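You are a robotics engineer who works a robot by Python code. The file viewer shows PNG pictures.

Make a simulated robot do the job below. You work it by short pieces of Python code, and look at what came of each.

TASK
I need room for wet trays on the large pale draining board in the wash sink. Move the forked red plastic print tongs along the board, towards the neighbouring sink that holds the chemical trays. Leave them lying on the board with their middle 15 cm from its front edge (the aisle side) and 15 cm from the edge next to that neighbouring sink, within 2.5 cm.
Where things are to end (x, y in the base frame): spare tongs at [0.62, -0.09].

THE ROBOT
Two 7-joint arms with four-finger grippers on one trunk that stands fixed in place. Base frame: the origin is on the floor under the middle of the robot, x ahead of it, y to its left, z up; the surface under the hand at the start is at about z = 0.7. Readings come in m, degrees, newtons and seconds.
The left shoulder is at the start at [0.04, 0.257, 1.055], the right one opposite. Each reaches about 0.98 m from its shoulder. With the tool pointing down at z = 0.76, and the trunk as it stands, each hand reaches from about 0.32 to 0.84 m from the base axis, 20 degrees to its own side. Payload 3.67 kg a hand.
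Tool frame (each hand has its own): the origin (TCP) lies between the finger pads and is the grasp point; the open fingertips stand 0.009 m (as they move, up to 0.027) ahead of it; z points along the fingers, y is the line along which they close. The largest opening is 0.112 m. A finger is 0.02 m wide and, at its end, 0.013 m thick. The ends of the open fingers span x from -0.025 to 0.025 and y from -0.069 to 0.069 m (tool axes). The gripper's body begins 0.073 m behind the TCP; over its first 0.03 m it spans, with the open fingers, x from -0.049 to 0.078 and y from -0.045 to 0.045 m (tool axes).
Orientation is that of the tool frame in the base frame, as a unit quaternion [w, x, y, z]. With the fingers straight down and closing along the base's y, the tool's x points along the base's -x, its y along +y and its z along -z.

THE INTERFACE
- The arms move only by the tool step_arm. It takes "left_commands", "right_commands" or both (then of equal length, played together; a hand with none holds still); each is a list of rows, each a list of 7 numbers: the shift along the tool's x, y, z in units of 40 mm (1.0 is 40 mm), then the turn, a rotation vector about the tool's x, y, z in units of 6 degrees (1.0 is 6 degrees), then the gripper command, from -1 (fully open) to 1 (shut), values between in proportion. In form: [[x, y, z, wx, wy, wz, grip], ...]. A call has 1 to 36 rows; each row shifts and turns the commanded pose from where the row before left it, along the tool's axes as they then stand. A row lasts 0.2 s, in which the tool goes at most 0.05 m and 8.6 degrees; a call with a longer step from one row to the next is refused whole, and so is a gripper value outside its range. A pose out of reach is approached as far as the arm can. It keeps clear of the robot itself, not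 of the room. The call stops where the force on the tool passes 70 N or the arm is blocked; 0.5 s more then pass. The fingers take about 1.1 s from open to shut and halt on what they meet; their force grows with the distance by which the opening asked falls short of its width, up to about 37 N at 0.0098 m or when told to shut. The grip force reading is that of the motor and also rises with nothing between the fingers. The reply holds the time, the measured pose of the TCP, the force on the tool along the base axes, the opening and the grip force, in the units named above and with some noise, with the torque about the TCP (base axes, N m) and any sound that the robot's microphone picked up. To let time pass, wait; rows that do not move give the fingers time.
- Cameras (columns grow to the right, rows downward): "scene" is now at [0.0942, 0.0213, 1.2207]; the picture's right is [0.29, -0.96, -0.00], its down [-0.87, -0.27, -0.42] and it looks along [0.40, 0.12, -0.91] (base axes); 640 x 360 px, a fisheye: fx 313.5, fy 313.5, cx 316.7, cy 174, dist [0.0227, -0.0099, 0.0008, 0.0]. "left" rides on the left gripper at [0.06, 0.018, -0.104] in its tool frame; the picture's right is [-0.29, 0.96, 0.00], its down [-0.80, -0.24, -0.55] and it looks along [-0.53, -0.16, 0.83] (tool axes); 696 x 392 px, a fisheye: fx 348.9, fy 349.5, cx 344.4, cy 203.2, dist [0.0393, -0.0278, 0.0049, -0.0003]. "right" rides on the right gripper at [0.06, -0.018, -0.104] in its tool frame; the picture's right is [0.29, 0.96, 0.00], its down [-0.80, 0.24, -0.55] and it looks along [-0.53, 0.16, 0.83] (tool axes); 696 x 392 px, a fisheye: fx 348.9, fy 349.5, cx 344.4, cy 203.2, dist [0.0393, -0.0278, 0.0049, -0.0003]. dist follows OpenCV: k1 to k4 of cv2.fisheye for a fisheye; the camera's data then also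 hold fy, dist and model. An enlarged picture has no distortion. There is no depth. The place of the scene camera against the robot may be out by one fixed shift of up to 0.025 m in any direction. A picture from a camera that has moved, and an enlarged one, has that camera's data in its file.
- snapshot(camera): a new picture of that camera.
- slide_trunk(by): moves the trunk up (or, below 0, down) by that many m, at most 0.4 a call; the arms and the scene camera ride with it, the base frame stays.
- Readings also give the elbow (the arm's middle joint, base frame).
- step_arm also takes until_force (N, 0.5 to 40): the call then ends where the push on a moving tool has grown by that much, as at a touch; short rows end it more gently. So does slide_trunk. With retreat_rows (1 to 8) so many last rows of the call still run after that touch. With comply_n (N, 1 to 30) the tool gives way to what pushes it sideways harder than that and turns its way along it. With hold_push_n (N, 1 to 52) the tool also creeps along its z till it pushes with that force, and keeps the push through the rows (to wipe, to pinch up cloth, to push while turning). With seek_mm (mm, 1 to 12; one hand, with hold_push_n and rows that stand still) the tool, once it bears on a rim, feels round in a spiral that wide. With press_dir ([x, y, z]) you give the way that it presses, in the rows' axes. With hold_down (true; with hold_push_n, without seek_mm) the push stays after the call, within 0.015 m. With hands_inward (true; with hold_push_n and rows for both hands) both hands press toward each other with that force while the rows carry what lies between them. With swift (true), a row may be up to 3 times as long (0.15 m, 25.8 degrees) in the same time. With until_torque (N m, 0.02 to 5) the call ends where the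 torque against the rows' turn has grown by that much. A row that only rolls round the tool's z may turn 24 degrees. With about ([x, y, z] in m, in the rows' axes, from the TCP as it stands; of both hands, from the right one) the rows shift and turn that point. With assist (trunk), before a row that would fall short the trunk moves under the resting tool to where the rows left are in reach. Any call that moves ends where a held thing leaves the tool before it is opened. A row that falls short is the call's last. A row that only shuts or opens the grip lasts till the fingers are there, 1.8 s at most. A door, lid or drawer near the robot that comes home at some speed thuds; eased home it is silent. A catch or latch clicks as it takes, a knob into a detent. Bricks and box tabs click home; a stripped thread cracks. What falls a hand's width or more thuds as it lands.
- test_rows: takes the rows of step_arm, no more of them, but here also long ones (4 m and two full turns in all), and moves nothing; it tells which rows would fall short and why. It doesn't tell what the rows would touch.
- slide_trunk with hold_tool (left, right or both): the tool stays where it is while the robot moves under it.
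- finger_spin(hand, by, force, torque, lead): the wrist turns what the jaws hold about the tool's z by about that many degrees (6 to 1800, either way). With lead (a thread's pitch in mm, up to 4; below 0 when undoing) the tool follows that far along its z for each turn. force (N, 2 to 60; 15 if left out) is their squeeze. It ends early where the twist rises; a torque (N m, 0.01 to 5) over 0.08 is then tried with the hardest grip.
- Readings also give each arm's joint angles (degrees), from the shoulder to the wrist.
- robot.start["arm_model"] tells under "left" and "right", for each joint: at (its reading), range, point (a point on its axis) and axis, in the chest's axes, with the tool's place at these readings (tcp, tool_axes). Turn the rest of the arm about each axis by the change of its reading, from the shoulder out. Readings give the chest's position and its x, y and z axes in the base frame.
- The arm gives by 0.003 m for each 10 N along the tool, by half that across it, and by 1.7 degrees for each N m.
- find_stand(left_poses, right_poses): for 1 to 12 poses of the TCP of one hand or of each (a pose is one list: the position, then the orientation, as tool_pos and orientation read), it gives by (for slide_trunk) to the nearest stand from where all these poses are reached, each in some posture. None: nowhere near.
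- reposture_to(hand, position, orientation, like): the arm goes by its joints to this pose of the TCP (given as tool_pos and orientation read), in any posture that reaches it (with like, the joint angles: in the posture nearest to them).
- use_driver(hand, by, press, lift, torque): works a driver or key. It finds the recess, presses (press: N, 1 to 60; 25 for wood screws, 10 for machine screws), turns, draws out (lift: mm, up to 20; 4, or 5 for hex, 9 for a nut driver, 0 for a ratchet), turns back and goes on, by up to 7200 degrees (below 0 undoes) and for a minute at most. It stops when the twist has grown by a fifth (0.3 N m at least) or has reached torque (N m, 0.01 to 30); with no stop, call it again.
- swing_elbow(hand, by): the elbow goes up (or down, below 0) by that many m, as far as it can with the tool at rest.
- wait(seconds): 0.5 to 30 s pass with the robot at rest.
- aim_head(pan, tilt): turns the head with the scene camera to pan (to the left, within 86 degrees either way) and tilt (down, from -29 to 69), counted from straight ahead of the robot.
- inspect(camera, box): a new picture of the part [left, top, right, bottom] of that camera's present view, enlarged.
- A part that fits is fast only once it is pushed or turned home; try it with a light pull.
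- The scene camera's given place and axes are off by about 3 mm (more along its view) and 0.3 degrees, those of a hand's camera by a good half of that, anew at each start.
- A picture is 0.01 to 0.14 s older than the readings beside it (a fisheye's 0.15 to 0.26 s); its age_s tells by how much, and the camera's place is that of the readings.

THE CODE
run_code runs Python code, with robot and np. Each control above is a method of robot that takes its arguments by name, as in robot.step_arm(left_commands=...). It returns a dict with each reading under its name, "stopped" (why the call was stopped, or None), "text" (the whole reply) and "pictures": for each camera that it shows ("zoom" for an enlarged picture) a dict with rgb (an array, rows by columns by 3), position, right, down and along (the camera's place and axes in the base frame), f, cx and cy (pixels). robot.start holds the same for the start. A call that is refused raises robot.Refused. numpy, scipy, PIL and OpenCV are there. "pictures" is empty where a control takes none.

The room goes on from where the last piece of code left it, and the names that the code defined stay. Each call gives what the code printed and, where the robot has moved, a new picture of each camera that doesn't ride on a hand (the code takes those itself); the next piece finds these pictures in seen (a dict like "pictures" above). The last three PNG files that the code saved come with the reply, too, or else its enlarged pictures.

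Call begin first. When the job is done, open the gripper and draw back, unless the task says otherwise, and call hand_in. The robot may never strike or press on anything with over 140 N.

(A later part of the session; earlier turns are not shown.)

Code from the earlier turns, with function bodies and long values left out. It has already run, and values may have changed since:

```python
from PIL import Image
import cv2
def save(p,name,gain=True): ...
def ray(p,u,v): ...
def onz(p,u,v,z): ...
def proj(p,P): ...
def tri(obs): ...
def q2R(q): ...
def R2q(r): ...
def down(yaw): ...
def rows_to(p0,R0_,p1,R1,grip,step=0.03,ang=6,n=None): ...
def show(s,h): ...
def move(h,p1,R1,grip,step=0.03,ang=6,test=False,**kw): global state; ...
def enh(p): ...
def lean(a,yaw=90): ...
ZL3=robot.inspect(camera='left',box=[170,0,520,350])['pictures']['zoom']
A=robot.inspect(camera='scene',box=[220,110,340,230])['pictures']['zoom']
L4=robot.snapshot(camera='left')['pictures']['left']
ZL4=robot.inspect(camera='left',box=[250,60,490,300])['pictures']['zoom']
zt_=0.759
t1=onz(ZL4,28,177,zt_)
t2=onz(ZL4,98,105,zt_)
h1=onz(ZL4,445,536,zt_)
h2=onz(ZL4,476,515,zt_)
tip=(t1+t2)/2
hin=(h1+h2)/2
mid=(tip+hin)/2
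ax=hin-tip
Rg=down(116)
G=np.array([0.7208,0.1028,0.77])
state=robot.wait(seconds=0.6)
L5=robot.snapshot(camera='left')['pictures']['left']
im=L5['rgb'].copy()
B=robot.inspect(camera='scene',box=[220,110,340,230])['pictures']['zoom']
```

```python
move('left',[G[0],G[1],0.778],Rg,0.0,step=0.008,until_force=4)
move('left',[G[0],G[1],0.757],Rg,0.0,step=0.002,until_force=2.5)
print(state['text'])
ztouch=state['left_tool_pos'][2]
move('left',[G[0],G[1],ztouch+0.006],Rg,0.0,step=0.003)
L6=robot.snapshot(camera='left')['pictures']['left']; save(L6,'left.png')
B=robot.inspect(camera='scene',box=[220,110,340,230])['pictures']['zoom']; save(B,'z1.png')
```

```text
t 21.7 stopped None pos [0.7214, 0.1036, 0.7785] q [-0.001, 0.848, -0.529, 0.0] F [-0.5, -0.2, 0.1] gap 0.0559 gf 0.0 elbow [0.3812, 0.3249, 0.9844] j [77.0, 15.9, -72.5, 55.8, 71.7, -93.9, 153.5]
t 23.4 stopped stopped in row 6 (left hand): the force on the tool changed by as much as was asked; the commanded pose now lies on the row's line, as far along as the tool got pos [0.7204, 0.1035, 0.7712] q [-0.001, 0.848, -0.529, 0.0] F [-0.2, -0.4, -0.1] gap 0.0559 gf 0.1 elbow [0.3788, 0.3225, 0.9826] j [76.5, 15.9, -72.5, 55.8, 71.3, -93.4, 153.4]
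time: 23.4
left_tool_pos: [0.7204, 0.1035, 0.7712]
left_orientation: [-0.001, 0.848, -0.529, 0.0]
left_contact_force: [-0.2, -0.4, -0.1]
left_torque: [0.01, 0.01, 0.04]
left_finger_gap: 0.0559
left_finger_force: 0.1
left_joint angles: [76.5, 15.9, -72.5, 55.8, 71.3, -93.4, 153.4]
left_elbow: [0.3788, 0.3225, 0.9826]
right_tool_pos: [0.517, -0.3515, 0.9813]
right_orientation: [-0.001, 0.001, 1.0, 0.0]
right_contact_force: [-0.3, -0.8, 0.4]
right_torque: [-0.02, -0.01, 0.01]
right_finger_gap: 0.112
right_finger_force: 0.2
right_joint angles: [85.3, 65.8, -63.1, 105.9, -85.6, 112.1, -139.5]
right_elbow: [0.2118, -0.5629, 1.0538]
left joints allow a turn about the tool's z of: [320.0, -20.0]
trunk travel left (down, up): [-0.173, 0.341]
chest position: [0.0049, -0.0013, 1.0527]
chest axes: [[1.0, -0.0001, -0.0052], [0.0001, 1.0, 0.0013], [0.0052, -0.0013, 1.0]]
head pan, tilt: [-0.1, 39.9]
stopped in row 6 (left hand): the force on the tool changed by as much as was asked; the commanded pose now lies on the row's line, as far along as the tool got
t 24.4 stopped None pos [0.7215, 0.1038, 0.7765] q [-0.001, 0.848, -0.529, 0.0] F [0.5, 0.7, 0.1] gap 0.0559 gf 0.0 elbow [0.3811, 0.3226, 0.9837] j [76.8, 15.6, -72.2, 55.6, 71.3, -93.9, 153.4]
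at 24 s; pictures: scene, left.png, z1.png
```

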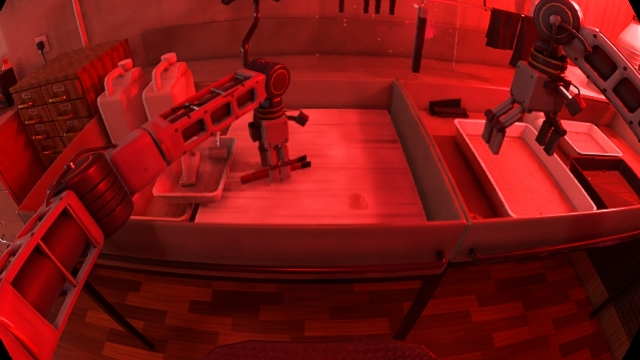

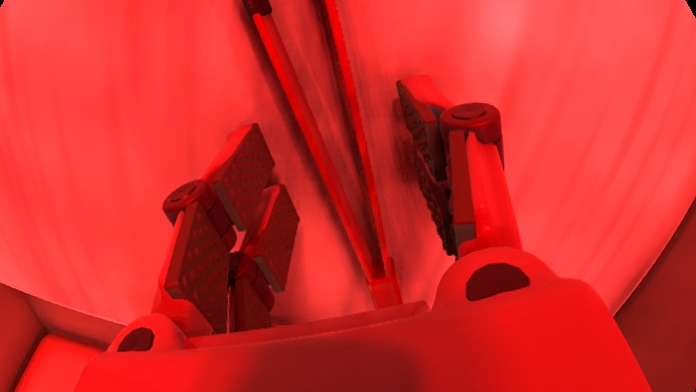

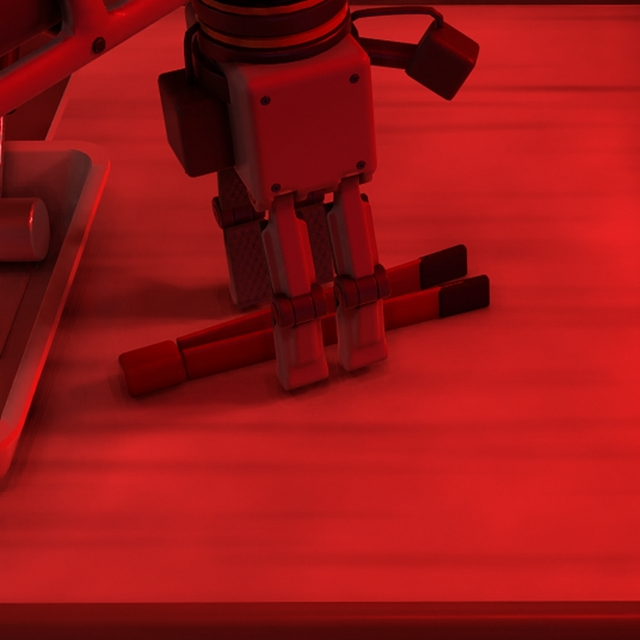

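```python
def gv(gap): return 1-2*gap/0.112
def grip(gap,n=3):
    global state
    state=robot.step_arm(left_commands=[[0,0,0,0,0,0,gv(gap)]]*n); show(state,'left')
for gp in (0.034,0.026,0.021,0.017):
    grip(gp)
    if state['left_finger_force']>12: break
print(gp)
L7=robot.snapshot(camera='left')['pictures']['left']; save(L7,'left.png')
B=robot.inspect(camera='scene',box=[220,110,340,230])['pictures']['zoom']; save(B,'z1.png')
```

```text
t 25.4 stopped None pos [0.7225, 0.1021, 0.7764] q [-0.001, 0.848, -0.529, -0.001] F [-0.3, 0.8, -0.4] gap 0.0341 gf 0.1 elbow [0.3811, 0.3226, 0.9837] j [76.8, 15.5, -72.3, 55.3, 71.3, -93.9, 153.3]
t 26.4 stopped None pos [0.7228, 0.1022, 0.7768] q [-0.001, 0.849, -0.529, -0.002] F [0.0, 0.6, -0.1] gap 0.026 gf 0.1 elbow [0.3787, 0.3212, 0.9856] j [76.9, 15.4, -72.3, 55.2, 71.3, -94.0, 153.3]
t 27.4 stopped None pos [0.7208, 0.1022, 0.7764] q [-0.002, 0.849, -0.529, -0.002] F [0.9, 0.3, -0.5] gap 0.0217 gf 1.2 elbow [0.38, 0.3184, 0.984] j [76.9, 15.3, -72.3, 55.1, 71.3, -94.0, 153.3]
t 28.6 stopped None pos [0.7224, 0.1026, 0.7758] q [0.001, 0.848, -0.529, -0.001] F [-0.3, 0.1, -0.2] gap 0.0153 gf 1.3 elbow [0.38, 0.3184, 0.984] j [76.8, 15.3, -72.1, 54.9, 71.5, -94.0, 153.0]
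0.017
at 29 s; pictures: scene, left.png, z1.png
```

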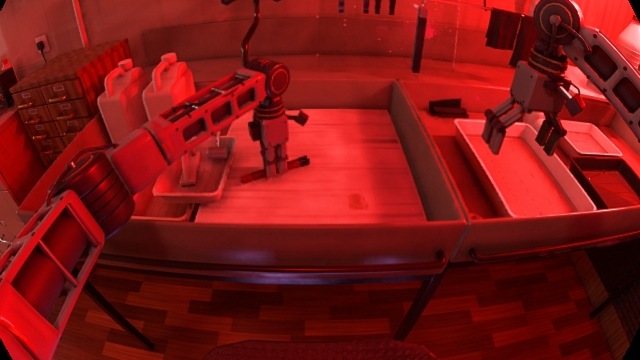

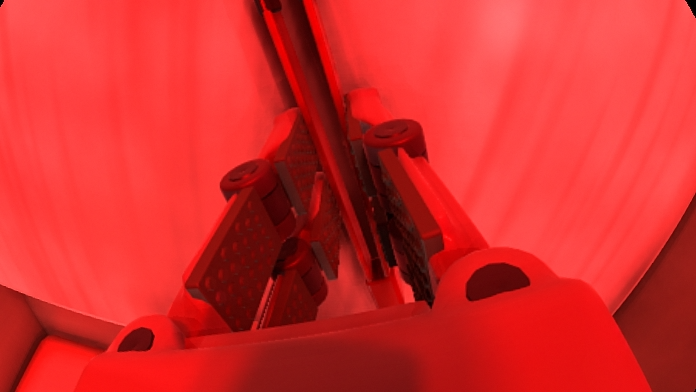

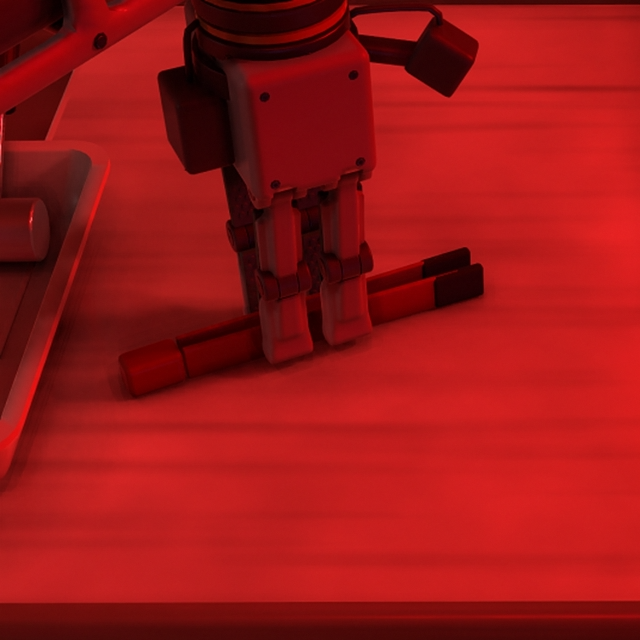

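```python
for gp in (0.012,0.008,0.0045,0.001):
    grip(gp)
    if state['left_finger_force']>8: break
print(gp)
L7=robot.snapshot(camera='left')['pictures']['left']; save(L7,'left.png')
B=robot.inspect(camera='scene',box=[220,110,340,230])['pictures']['zoom']; save(B,'z1.png')
```

```text
t 29.6 stopped None pos [0.721, 0.1022, 0.7762] q [0.001, 0.848, -0.529, -0.001] F [-0.2, 0.5, -0.4] gap 0.0127 gf 1.8 elbow [0.3792, 0.3165, 0.9856] j [76.8, 15.3, -72.1, 55.0, 71.5, -94.1, 153.1]
t 30.6 stopped None pos [0.7214, 0.1023, 0.7761] q [0.0, 0.848, -0.53, 0.002] F [0.1, -0.1, 0.6] gap 0.0111 gf 10.3 elbow [0.3807, 0.3201, 0.9835] j [76.8, 15.6, -72.1, 55.5, 71.2, -93.8, 153.4]
0.008
at 31 s; pictures: scene, left.png, z1.png
```

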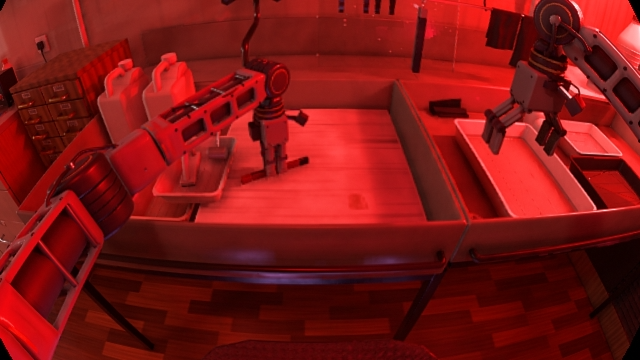

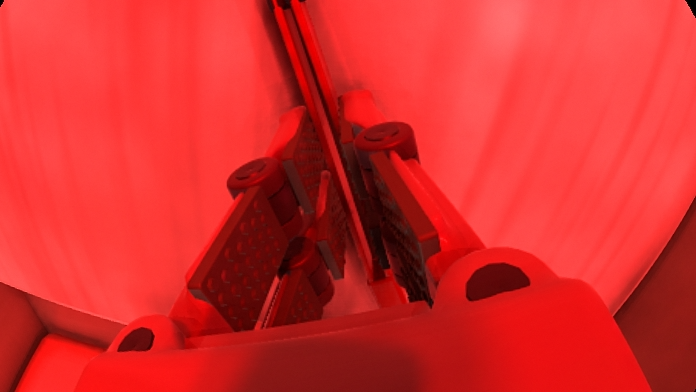

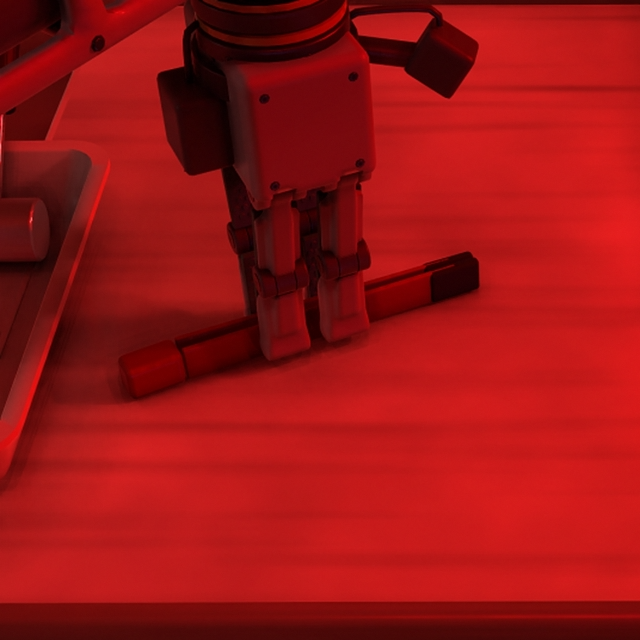

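```python
GV=gv(0.008)
Pg=np.array(state['left_tool_pos'])
move('left',[Pg[0],Pg[1],0.808],Rg,GV,step=0.006)
state=robot.wait(seconds=0.6); show(state,'left')
L8=robot.snapshot(camera='left')['pictures']['left']; save(L8,'left.png')
B=robot.inspect(camera='scene',box=[220,110,340,230])['pictures']['zoom']; save(B,'z1.png')
move('left',[0.62,-0.09,0.808],down(90),GV,test=True)
```

```text
t 32.2 stopped None pos [0.7208, 0.1035, 0.8092] q [0.002, 0.848, -0.529, -0.004] F [0.1, -0.3, 0.5] gap 0.0111 gf 10.5 elbow [0.3802, 0.3185, 0.9967] j [78.8, 15.4, -70.7, 55.5, 71.9, -97.0, 153.3]
t 32.8 stopped None pos [0.7209, 0.1035, 0.809] q [0.001, 0.848, -0.529, -0.003] F [0.2, -0.1, 0.5] gap 0.0111 gf 9.8 elbow [0.3802, 0.3185, 0.9967] j [78.8, 15.4, -70.7, 55.5, 71.9, -97.0, 153.3]
every row is in reach
at 33 s; pictures: scene, left.png, z1.png
```

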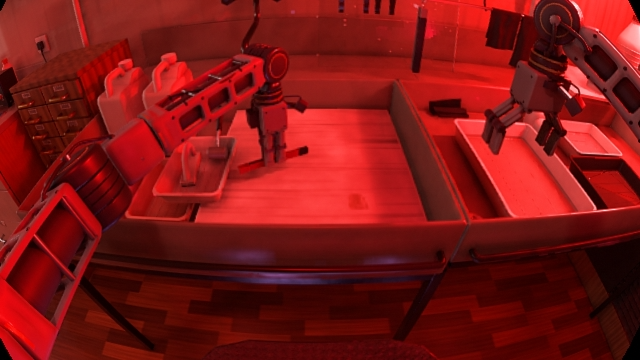

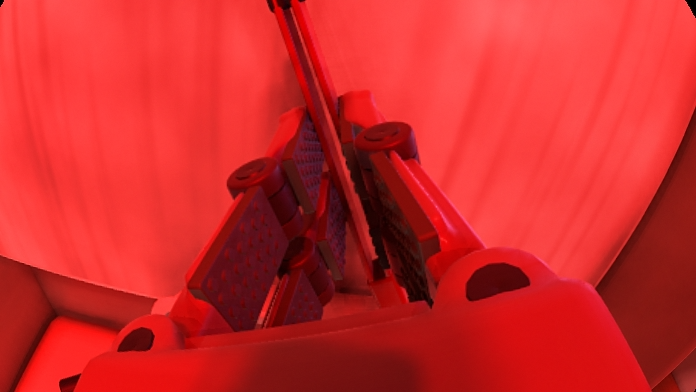

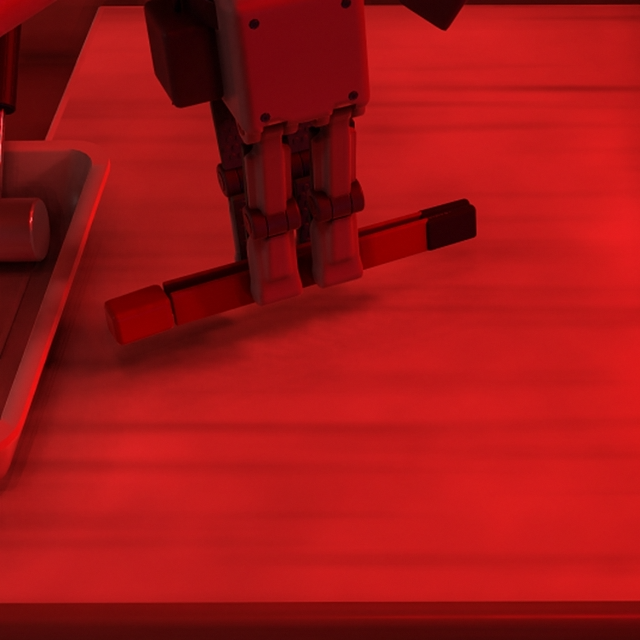

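```python
Rp=down(92)
move('left',[0.62,-0.09,0.808],Rp,GV,step=0.015)
move('left',[0.62,-0.09,0.790],Rp,GV,step=0.006)
state=robot.wait(seconds=0.6); show(state,'left')
L9=robot.snapshot(camera='left')['pictures']['left']; save(L9,'left.png')
B=robot.inspect(camera='scene',box=[295,130,415,250])['pictures']['zoom']; save(B,'z1.png')
```

```text
t 36.3 stopped None pos [0.6203, -0.0909, 0.8074] q [-0.001, 0.718, -0.696, -0.002] F [1.3, -1.4, 0.1] gap 0.0111 gf 10.2 elbow [0.3857, 0.2383, 0.9873] j [77.9, 1.9, -74.4, 64.0, 72.2, -98.0, 150.9]
t 37.4 stopped None pos [0.6203, -0.0905, 0.7901] q [0.0, 0.718, -0.696, 0.004] F [-0.2, 0.5, 0.5] gap 0.0111 gf 9.6 elbow [0.3872, 0.2415, 0.9785] j [76.4, 2.3, -74.8, 64.5, 71.1, -96.3, 151.0]
t 38.0 stopped None pos [0.6204, -0.0903, 0.7901] q [0.001, 0.718, -0.696, 0.003] F [0.3, 0.0, -1.0] gap 0.0111 gf 9.6 elbow [0.3872, 0.2415, 0.9785] j [76.4, 2.3, -74.8, 64.5, 71.1, -96.3, 151.0]
at 38 s; pictures: scene, left.png, z1.png
```

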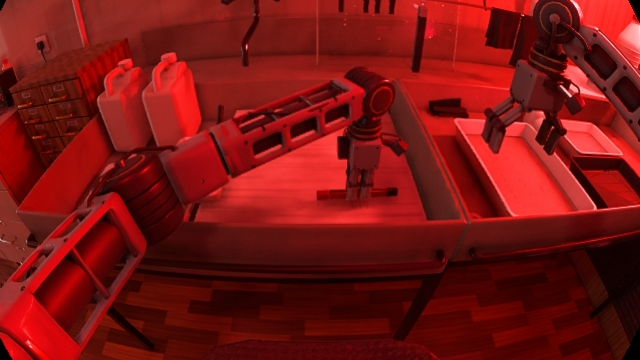

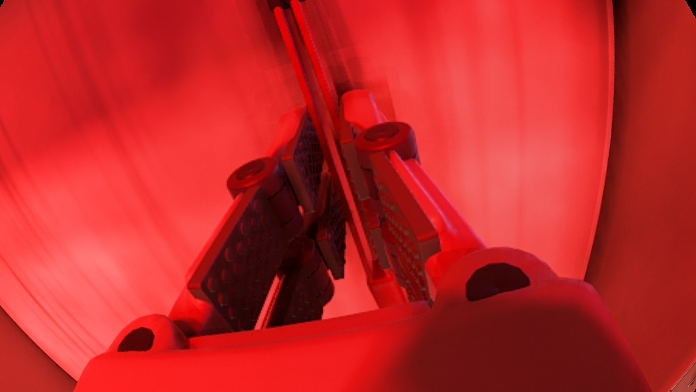

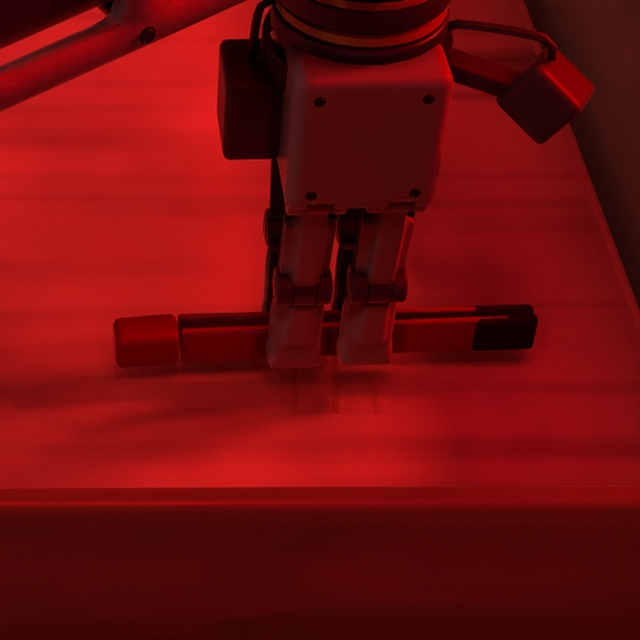

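```python
move('left',[0.62,-0.09,0.7735],Rp,GV,step=0.0015,until_force=2.5)
print(state['text'].splitlines()[-1])
state=robot.wait(seconds=0.6); print(state['left_mean force'],state['left_tool_pos'])
B=robot.inspect(camera='scene',box=[295,130,415,250])['pictures']['zoom']; save(B,'z1.png')
```

```text
t 41.0 stopped stopped in row 12 (left hand): the force on the tool changed by as much as was asked; the commanded pose now lies on the row's line, as far along as the tool got pos [0.6195, -0.0896, 0.775] q [0.0, 0.721, -0.693, 0.001] F [-0.9, -0.2, -0.3] gap 0.0111 gf 10.0 elbow [0.3816, 0.2364, 0.9713] j [75.4, 2.1, -75.2, 64.1, 70.3, -95.6, 151.2]
stopped in row 12 (left hand): the force on the tool changed by as much as was asked; the commanded pose now lies on the row's line, as far along as the tool got
[-0.12, -0.23, 0.06] [0.6196, -0.0895, 0.7751]
at 42 s; pictures: scene, z1.png
```

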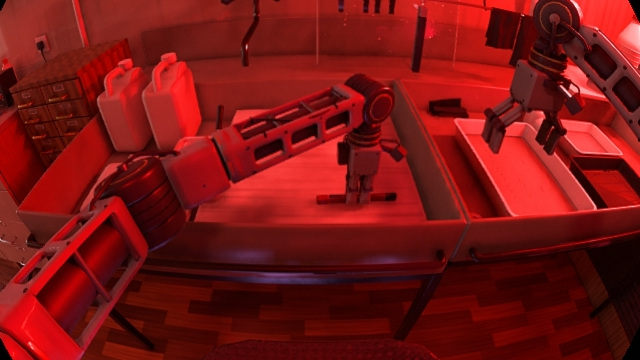

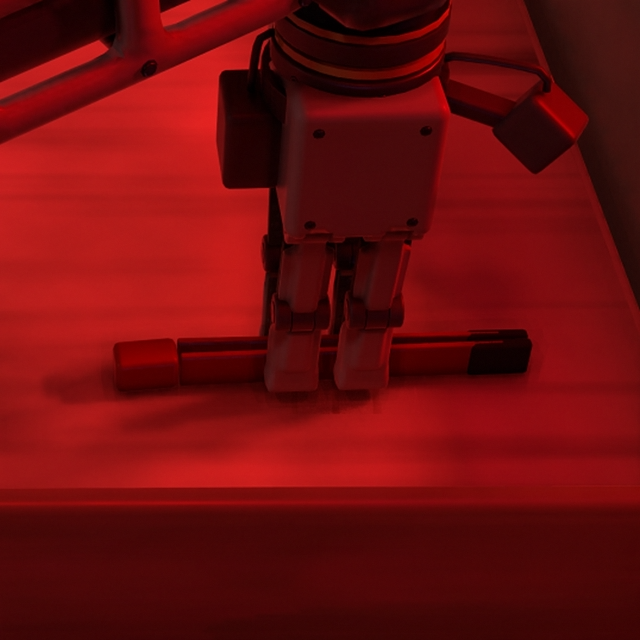

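```python
rows=[[0,0,0,0,0,0,gv(x)] for x in (0.012,0.016,0.020,0.024,0.028,0.034,0.042,0.05,0.056,0.056)]
state=robot.step_arm(left_commands=rows); show(state,'left')
move('left',[0.62,-0.09,0.85],Rp,0.0,step=0.012)
move('left',[0.62,-0.12,0.92],down(90),-1,step=0.02)
state=robot.wait(seconds=1.0); show(state,'left')
M1=robot.snapshot(camera='left')['pictures']['left']; save(M1,'left.png')
ZM1=robot.inspect(camera='left',box=[230,0,490,260])['pictures']['zoom']; save(ZM1,'z2.png')
B=robot.inspect(camera='scene',box=[295,130,415,250])['pictures']['zoom']; save(B,'z1.png')
```

```text
t 44.5 stopped None pos [0.6197, -0.0899, 0.7749] q [-0.001, 0.721, -0.693, 0.0] F [-0.6, 0.0, -0.7] gap 0.0558 gf 0.0 elbow [0.3831, 0.2406, 0.971] j [75.4, 2.0, -75.1, 63.9, 70.2, -95.7, 151.1]
t 46.3 stopped None pos [0.6203, -0.0902, 0.8511] q [0.0, 0.721, -0.693, 0.001] F [-0.5, -0.2, -0.5] gap 0.0558 gf 0.0 elbow [0.3904, 0.2354, 0.9999] j [79.9, 1.5, -70.9, 64.7, 72.1, -102.0, 151.7]
t 47.5 stopped None pos [0.6198, -0.1173, 0.9176] q [-0.001, -0.706, 0.709, 0.003] F [0.1, 0.3, 0.5] gap 0.1119 gf 0.2 elbow [0.3842, 0.1975, 1.0443] j [86.7, -4.7, -68.8, 56.7, 75.0, -106.0, 148.5]
t 48.5 stopped None pos [0.6198, -0.1174, 0.9172] q [-0.001, -0.706, 0.709, 0.003] F [-0.5, 0.3, 0.0] gap 0.1119 gf 0.1 elbow [0.3842, 0.1975, 1.0443] j [86.7, -4.7, -68.9, 56.8, 75.0, -105.9, 148.6]
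at 49 s; pictures: scene, left.png, z2.png, z1.png
```

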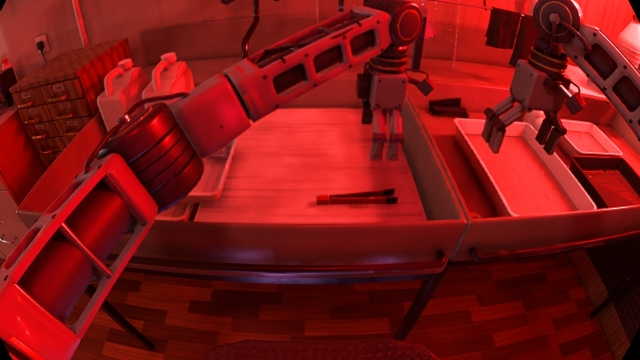

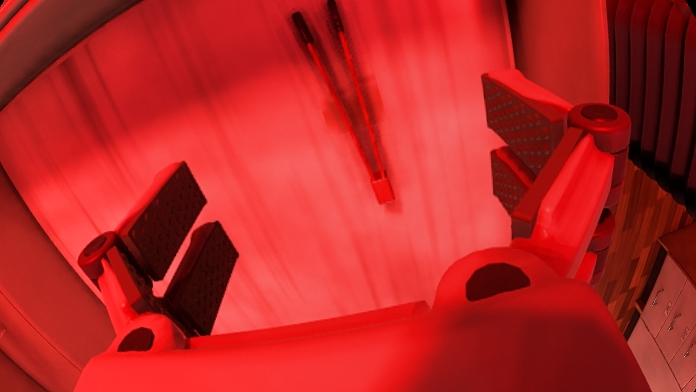

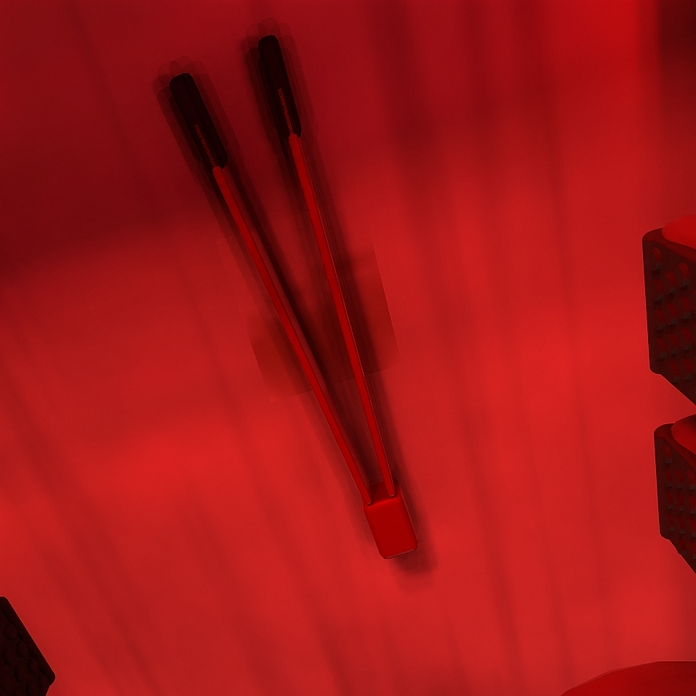

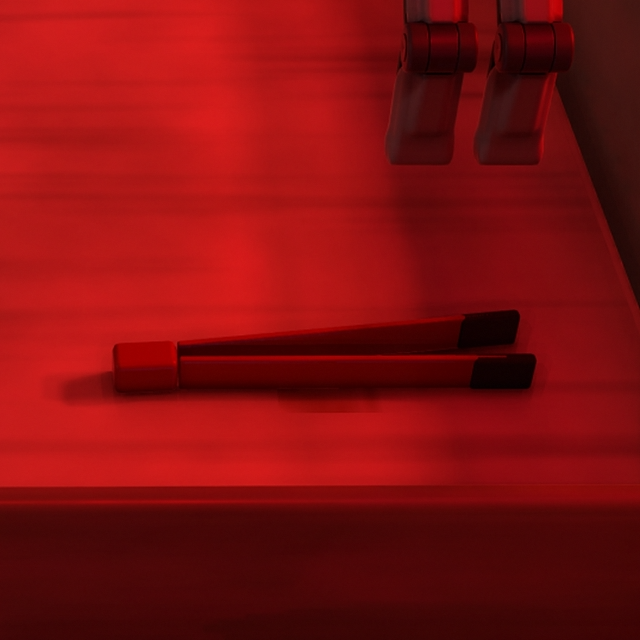

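```python
a=(onz(ZM1,175,80,0.759)+onz(ZM1,266,42,0.759))/2; b=onz(ZM1,400,554,0.759)
print('tips',a,'hinge',b,'middle',(a+b)/2)
print('front edge',[onz(M1,u,v,0.743) for u,v in [(505,5),(514,60)]])
move('left',[0.60,0.05,0.96],down(60),-1,step=0.03)
move('left',[0.5734,0.28,0.96],down(10),-1,test=True)
move('left',[0.5734,0.28,0.96],down(10),-1,step=0.03)
state=robot.wait(seconds=3); 
F=robot.inspect(camera='scene',box=[160,70,480,250])['pictures']['zoom']; save(F,'z2.png')
B2=robot.inspect(camera='scene',box=[295,130,415,250])['pictures']['zoom']; save(B2,'z1.png')
```

```text
tips [ 0.6261 -0.1789  0.759 ] hinge [ 0.6147 -0.      0.759 ] middle [ 0.6204 -0.0895  0.759 ]
front edge [array([ 0.4777, -0.146 ,  0.743 ]), array([ 0.4768, -0.0984,  0.743 ])]
t 50.2 stopped None pos [0.5981, 0.0481, 0.9611] q [0.0, -0.499, 0.866, -0.002] F [-0.1, 0.1, 0.5] gap 0.1119 gf 0.0 elbow [0.3729, 0.3681, 1.0867] j [94.5, 24.1, -78.3, 83.6, 92.5, -103.4, 120.0]
every row is in reach
t 52.5 stopped None pos [0.576, 0.2819, 0.9603] q [0.002, -0.091, 0.996, -0.001] F [-0.4, 0.7, 0.6] gap 0.1119 gf 0.0 elbow [0.2681, 0.5231, 1.0723] j [92.8, 54.3, -75.8, 97.2, 93.5, -105.6, 53.9]
at 55 s; pictures: scene, z2.png, z1.png
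```

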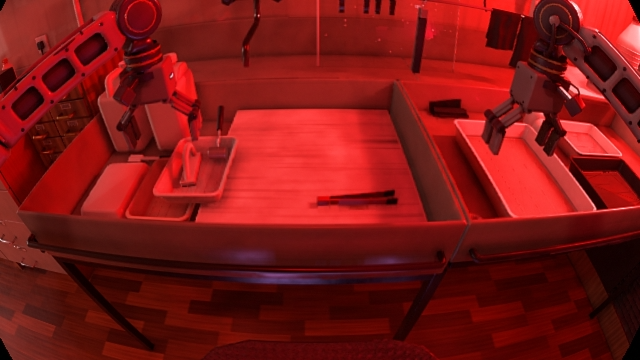

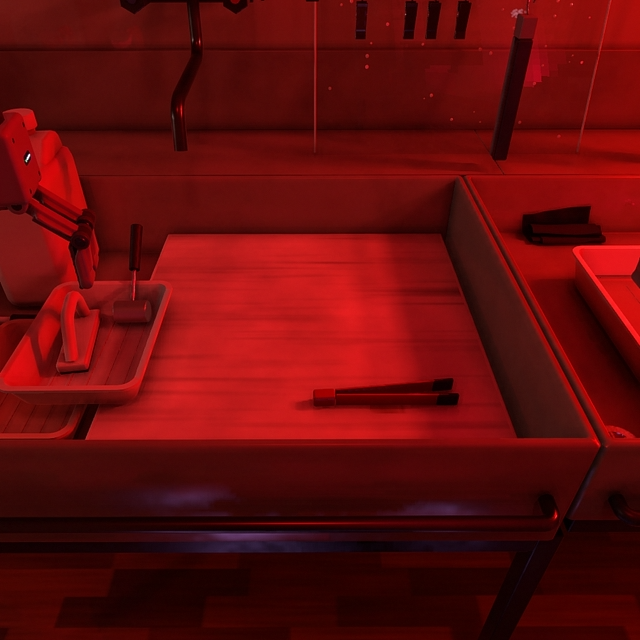

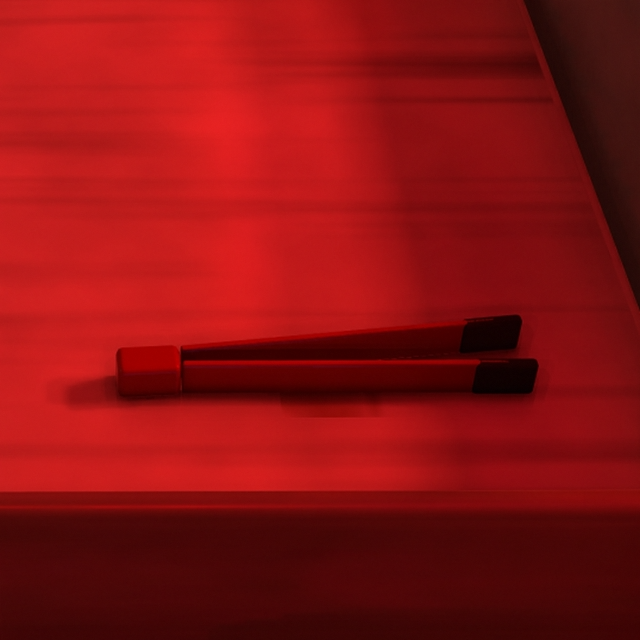

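Request:
hand_in()

```text
Handed in.
```

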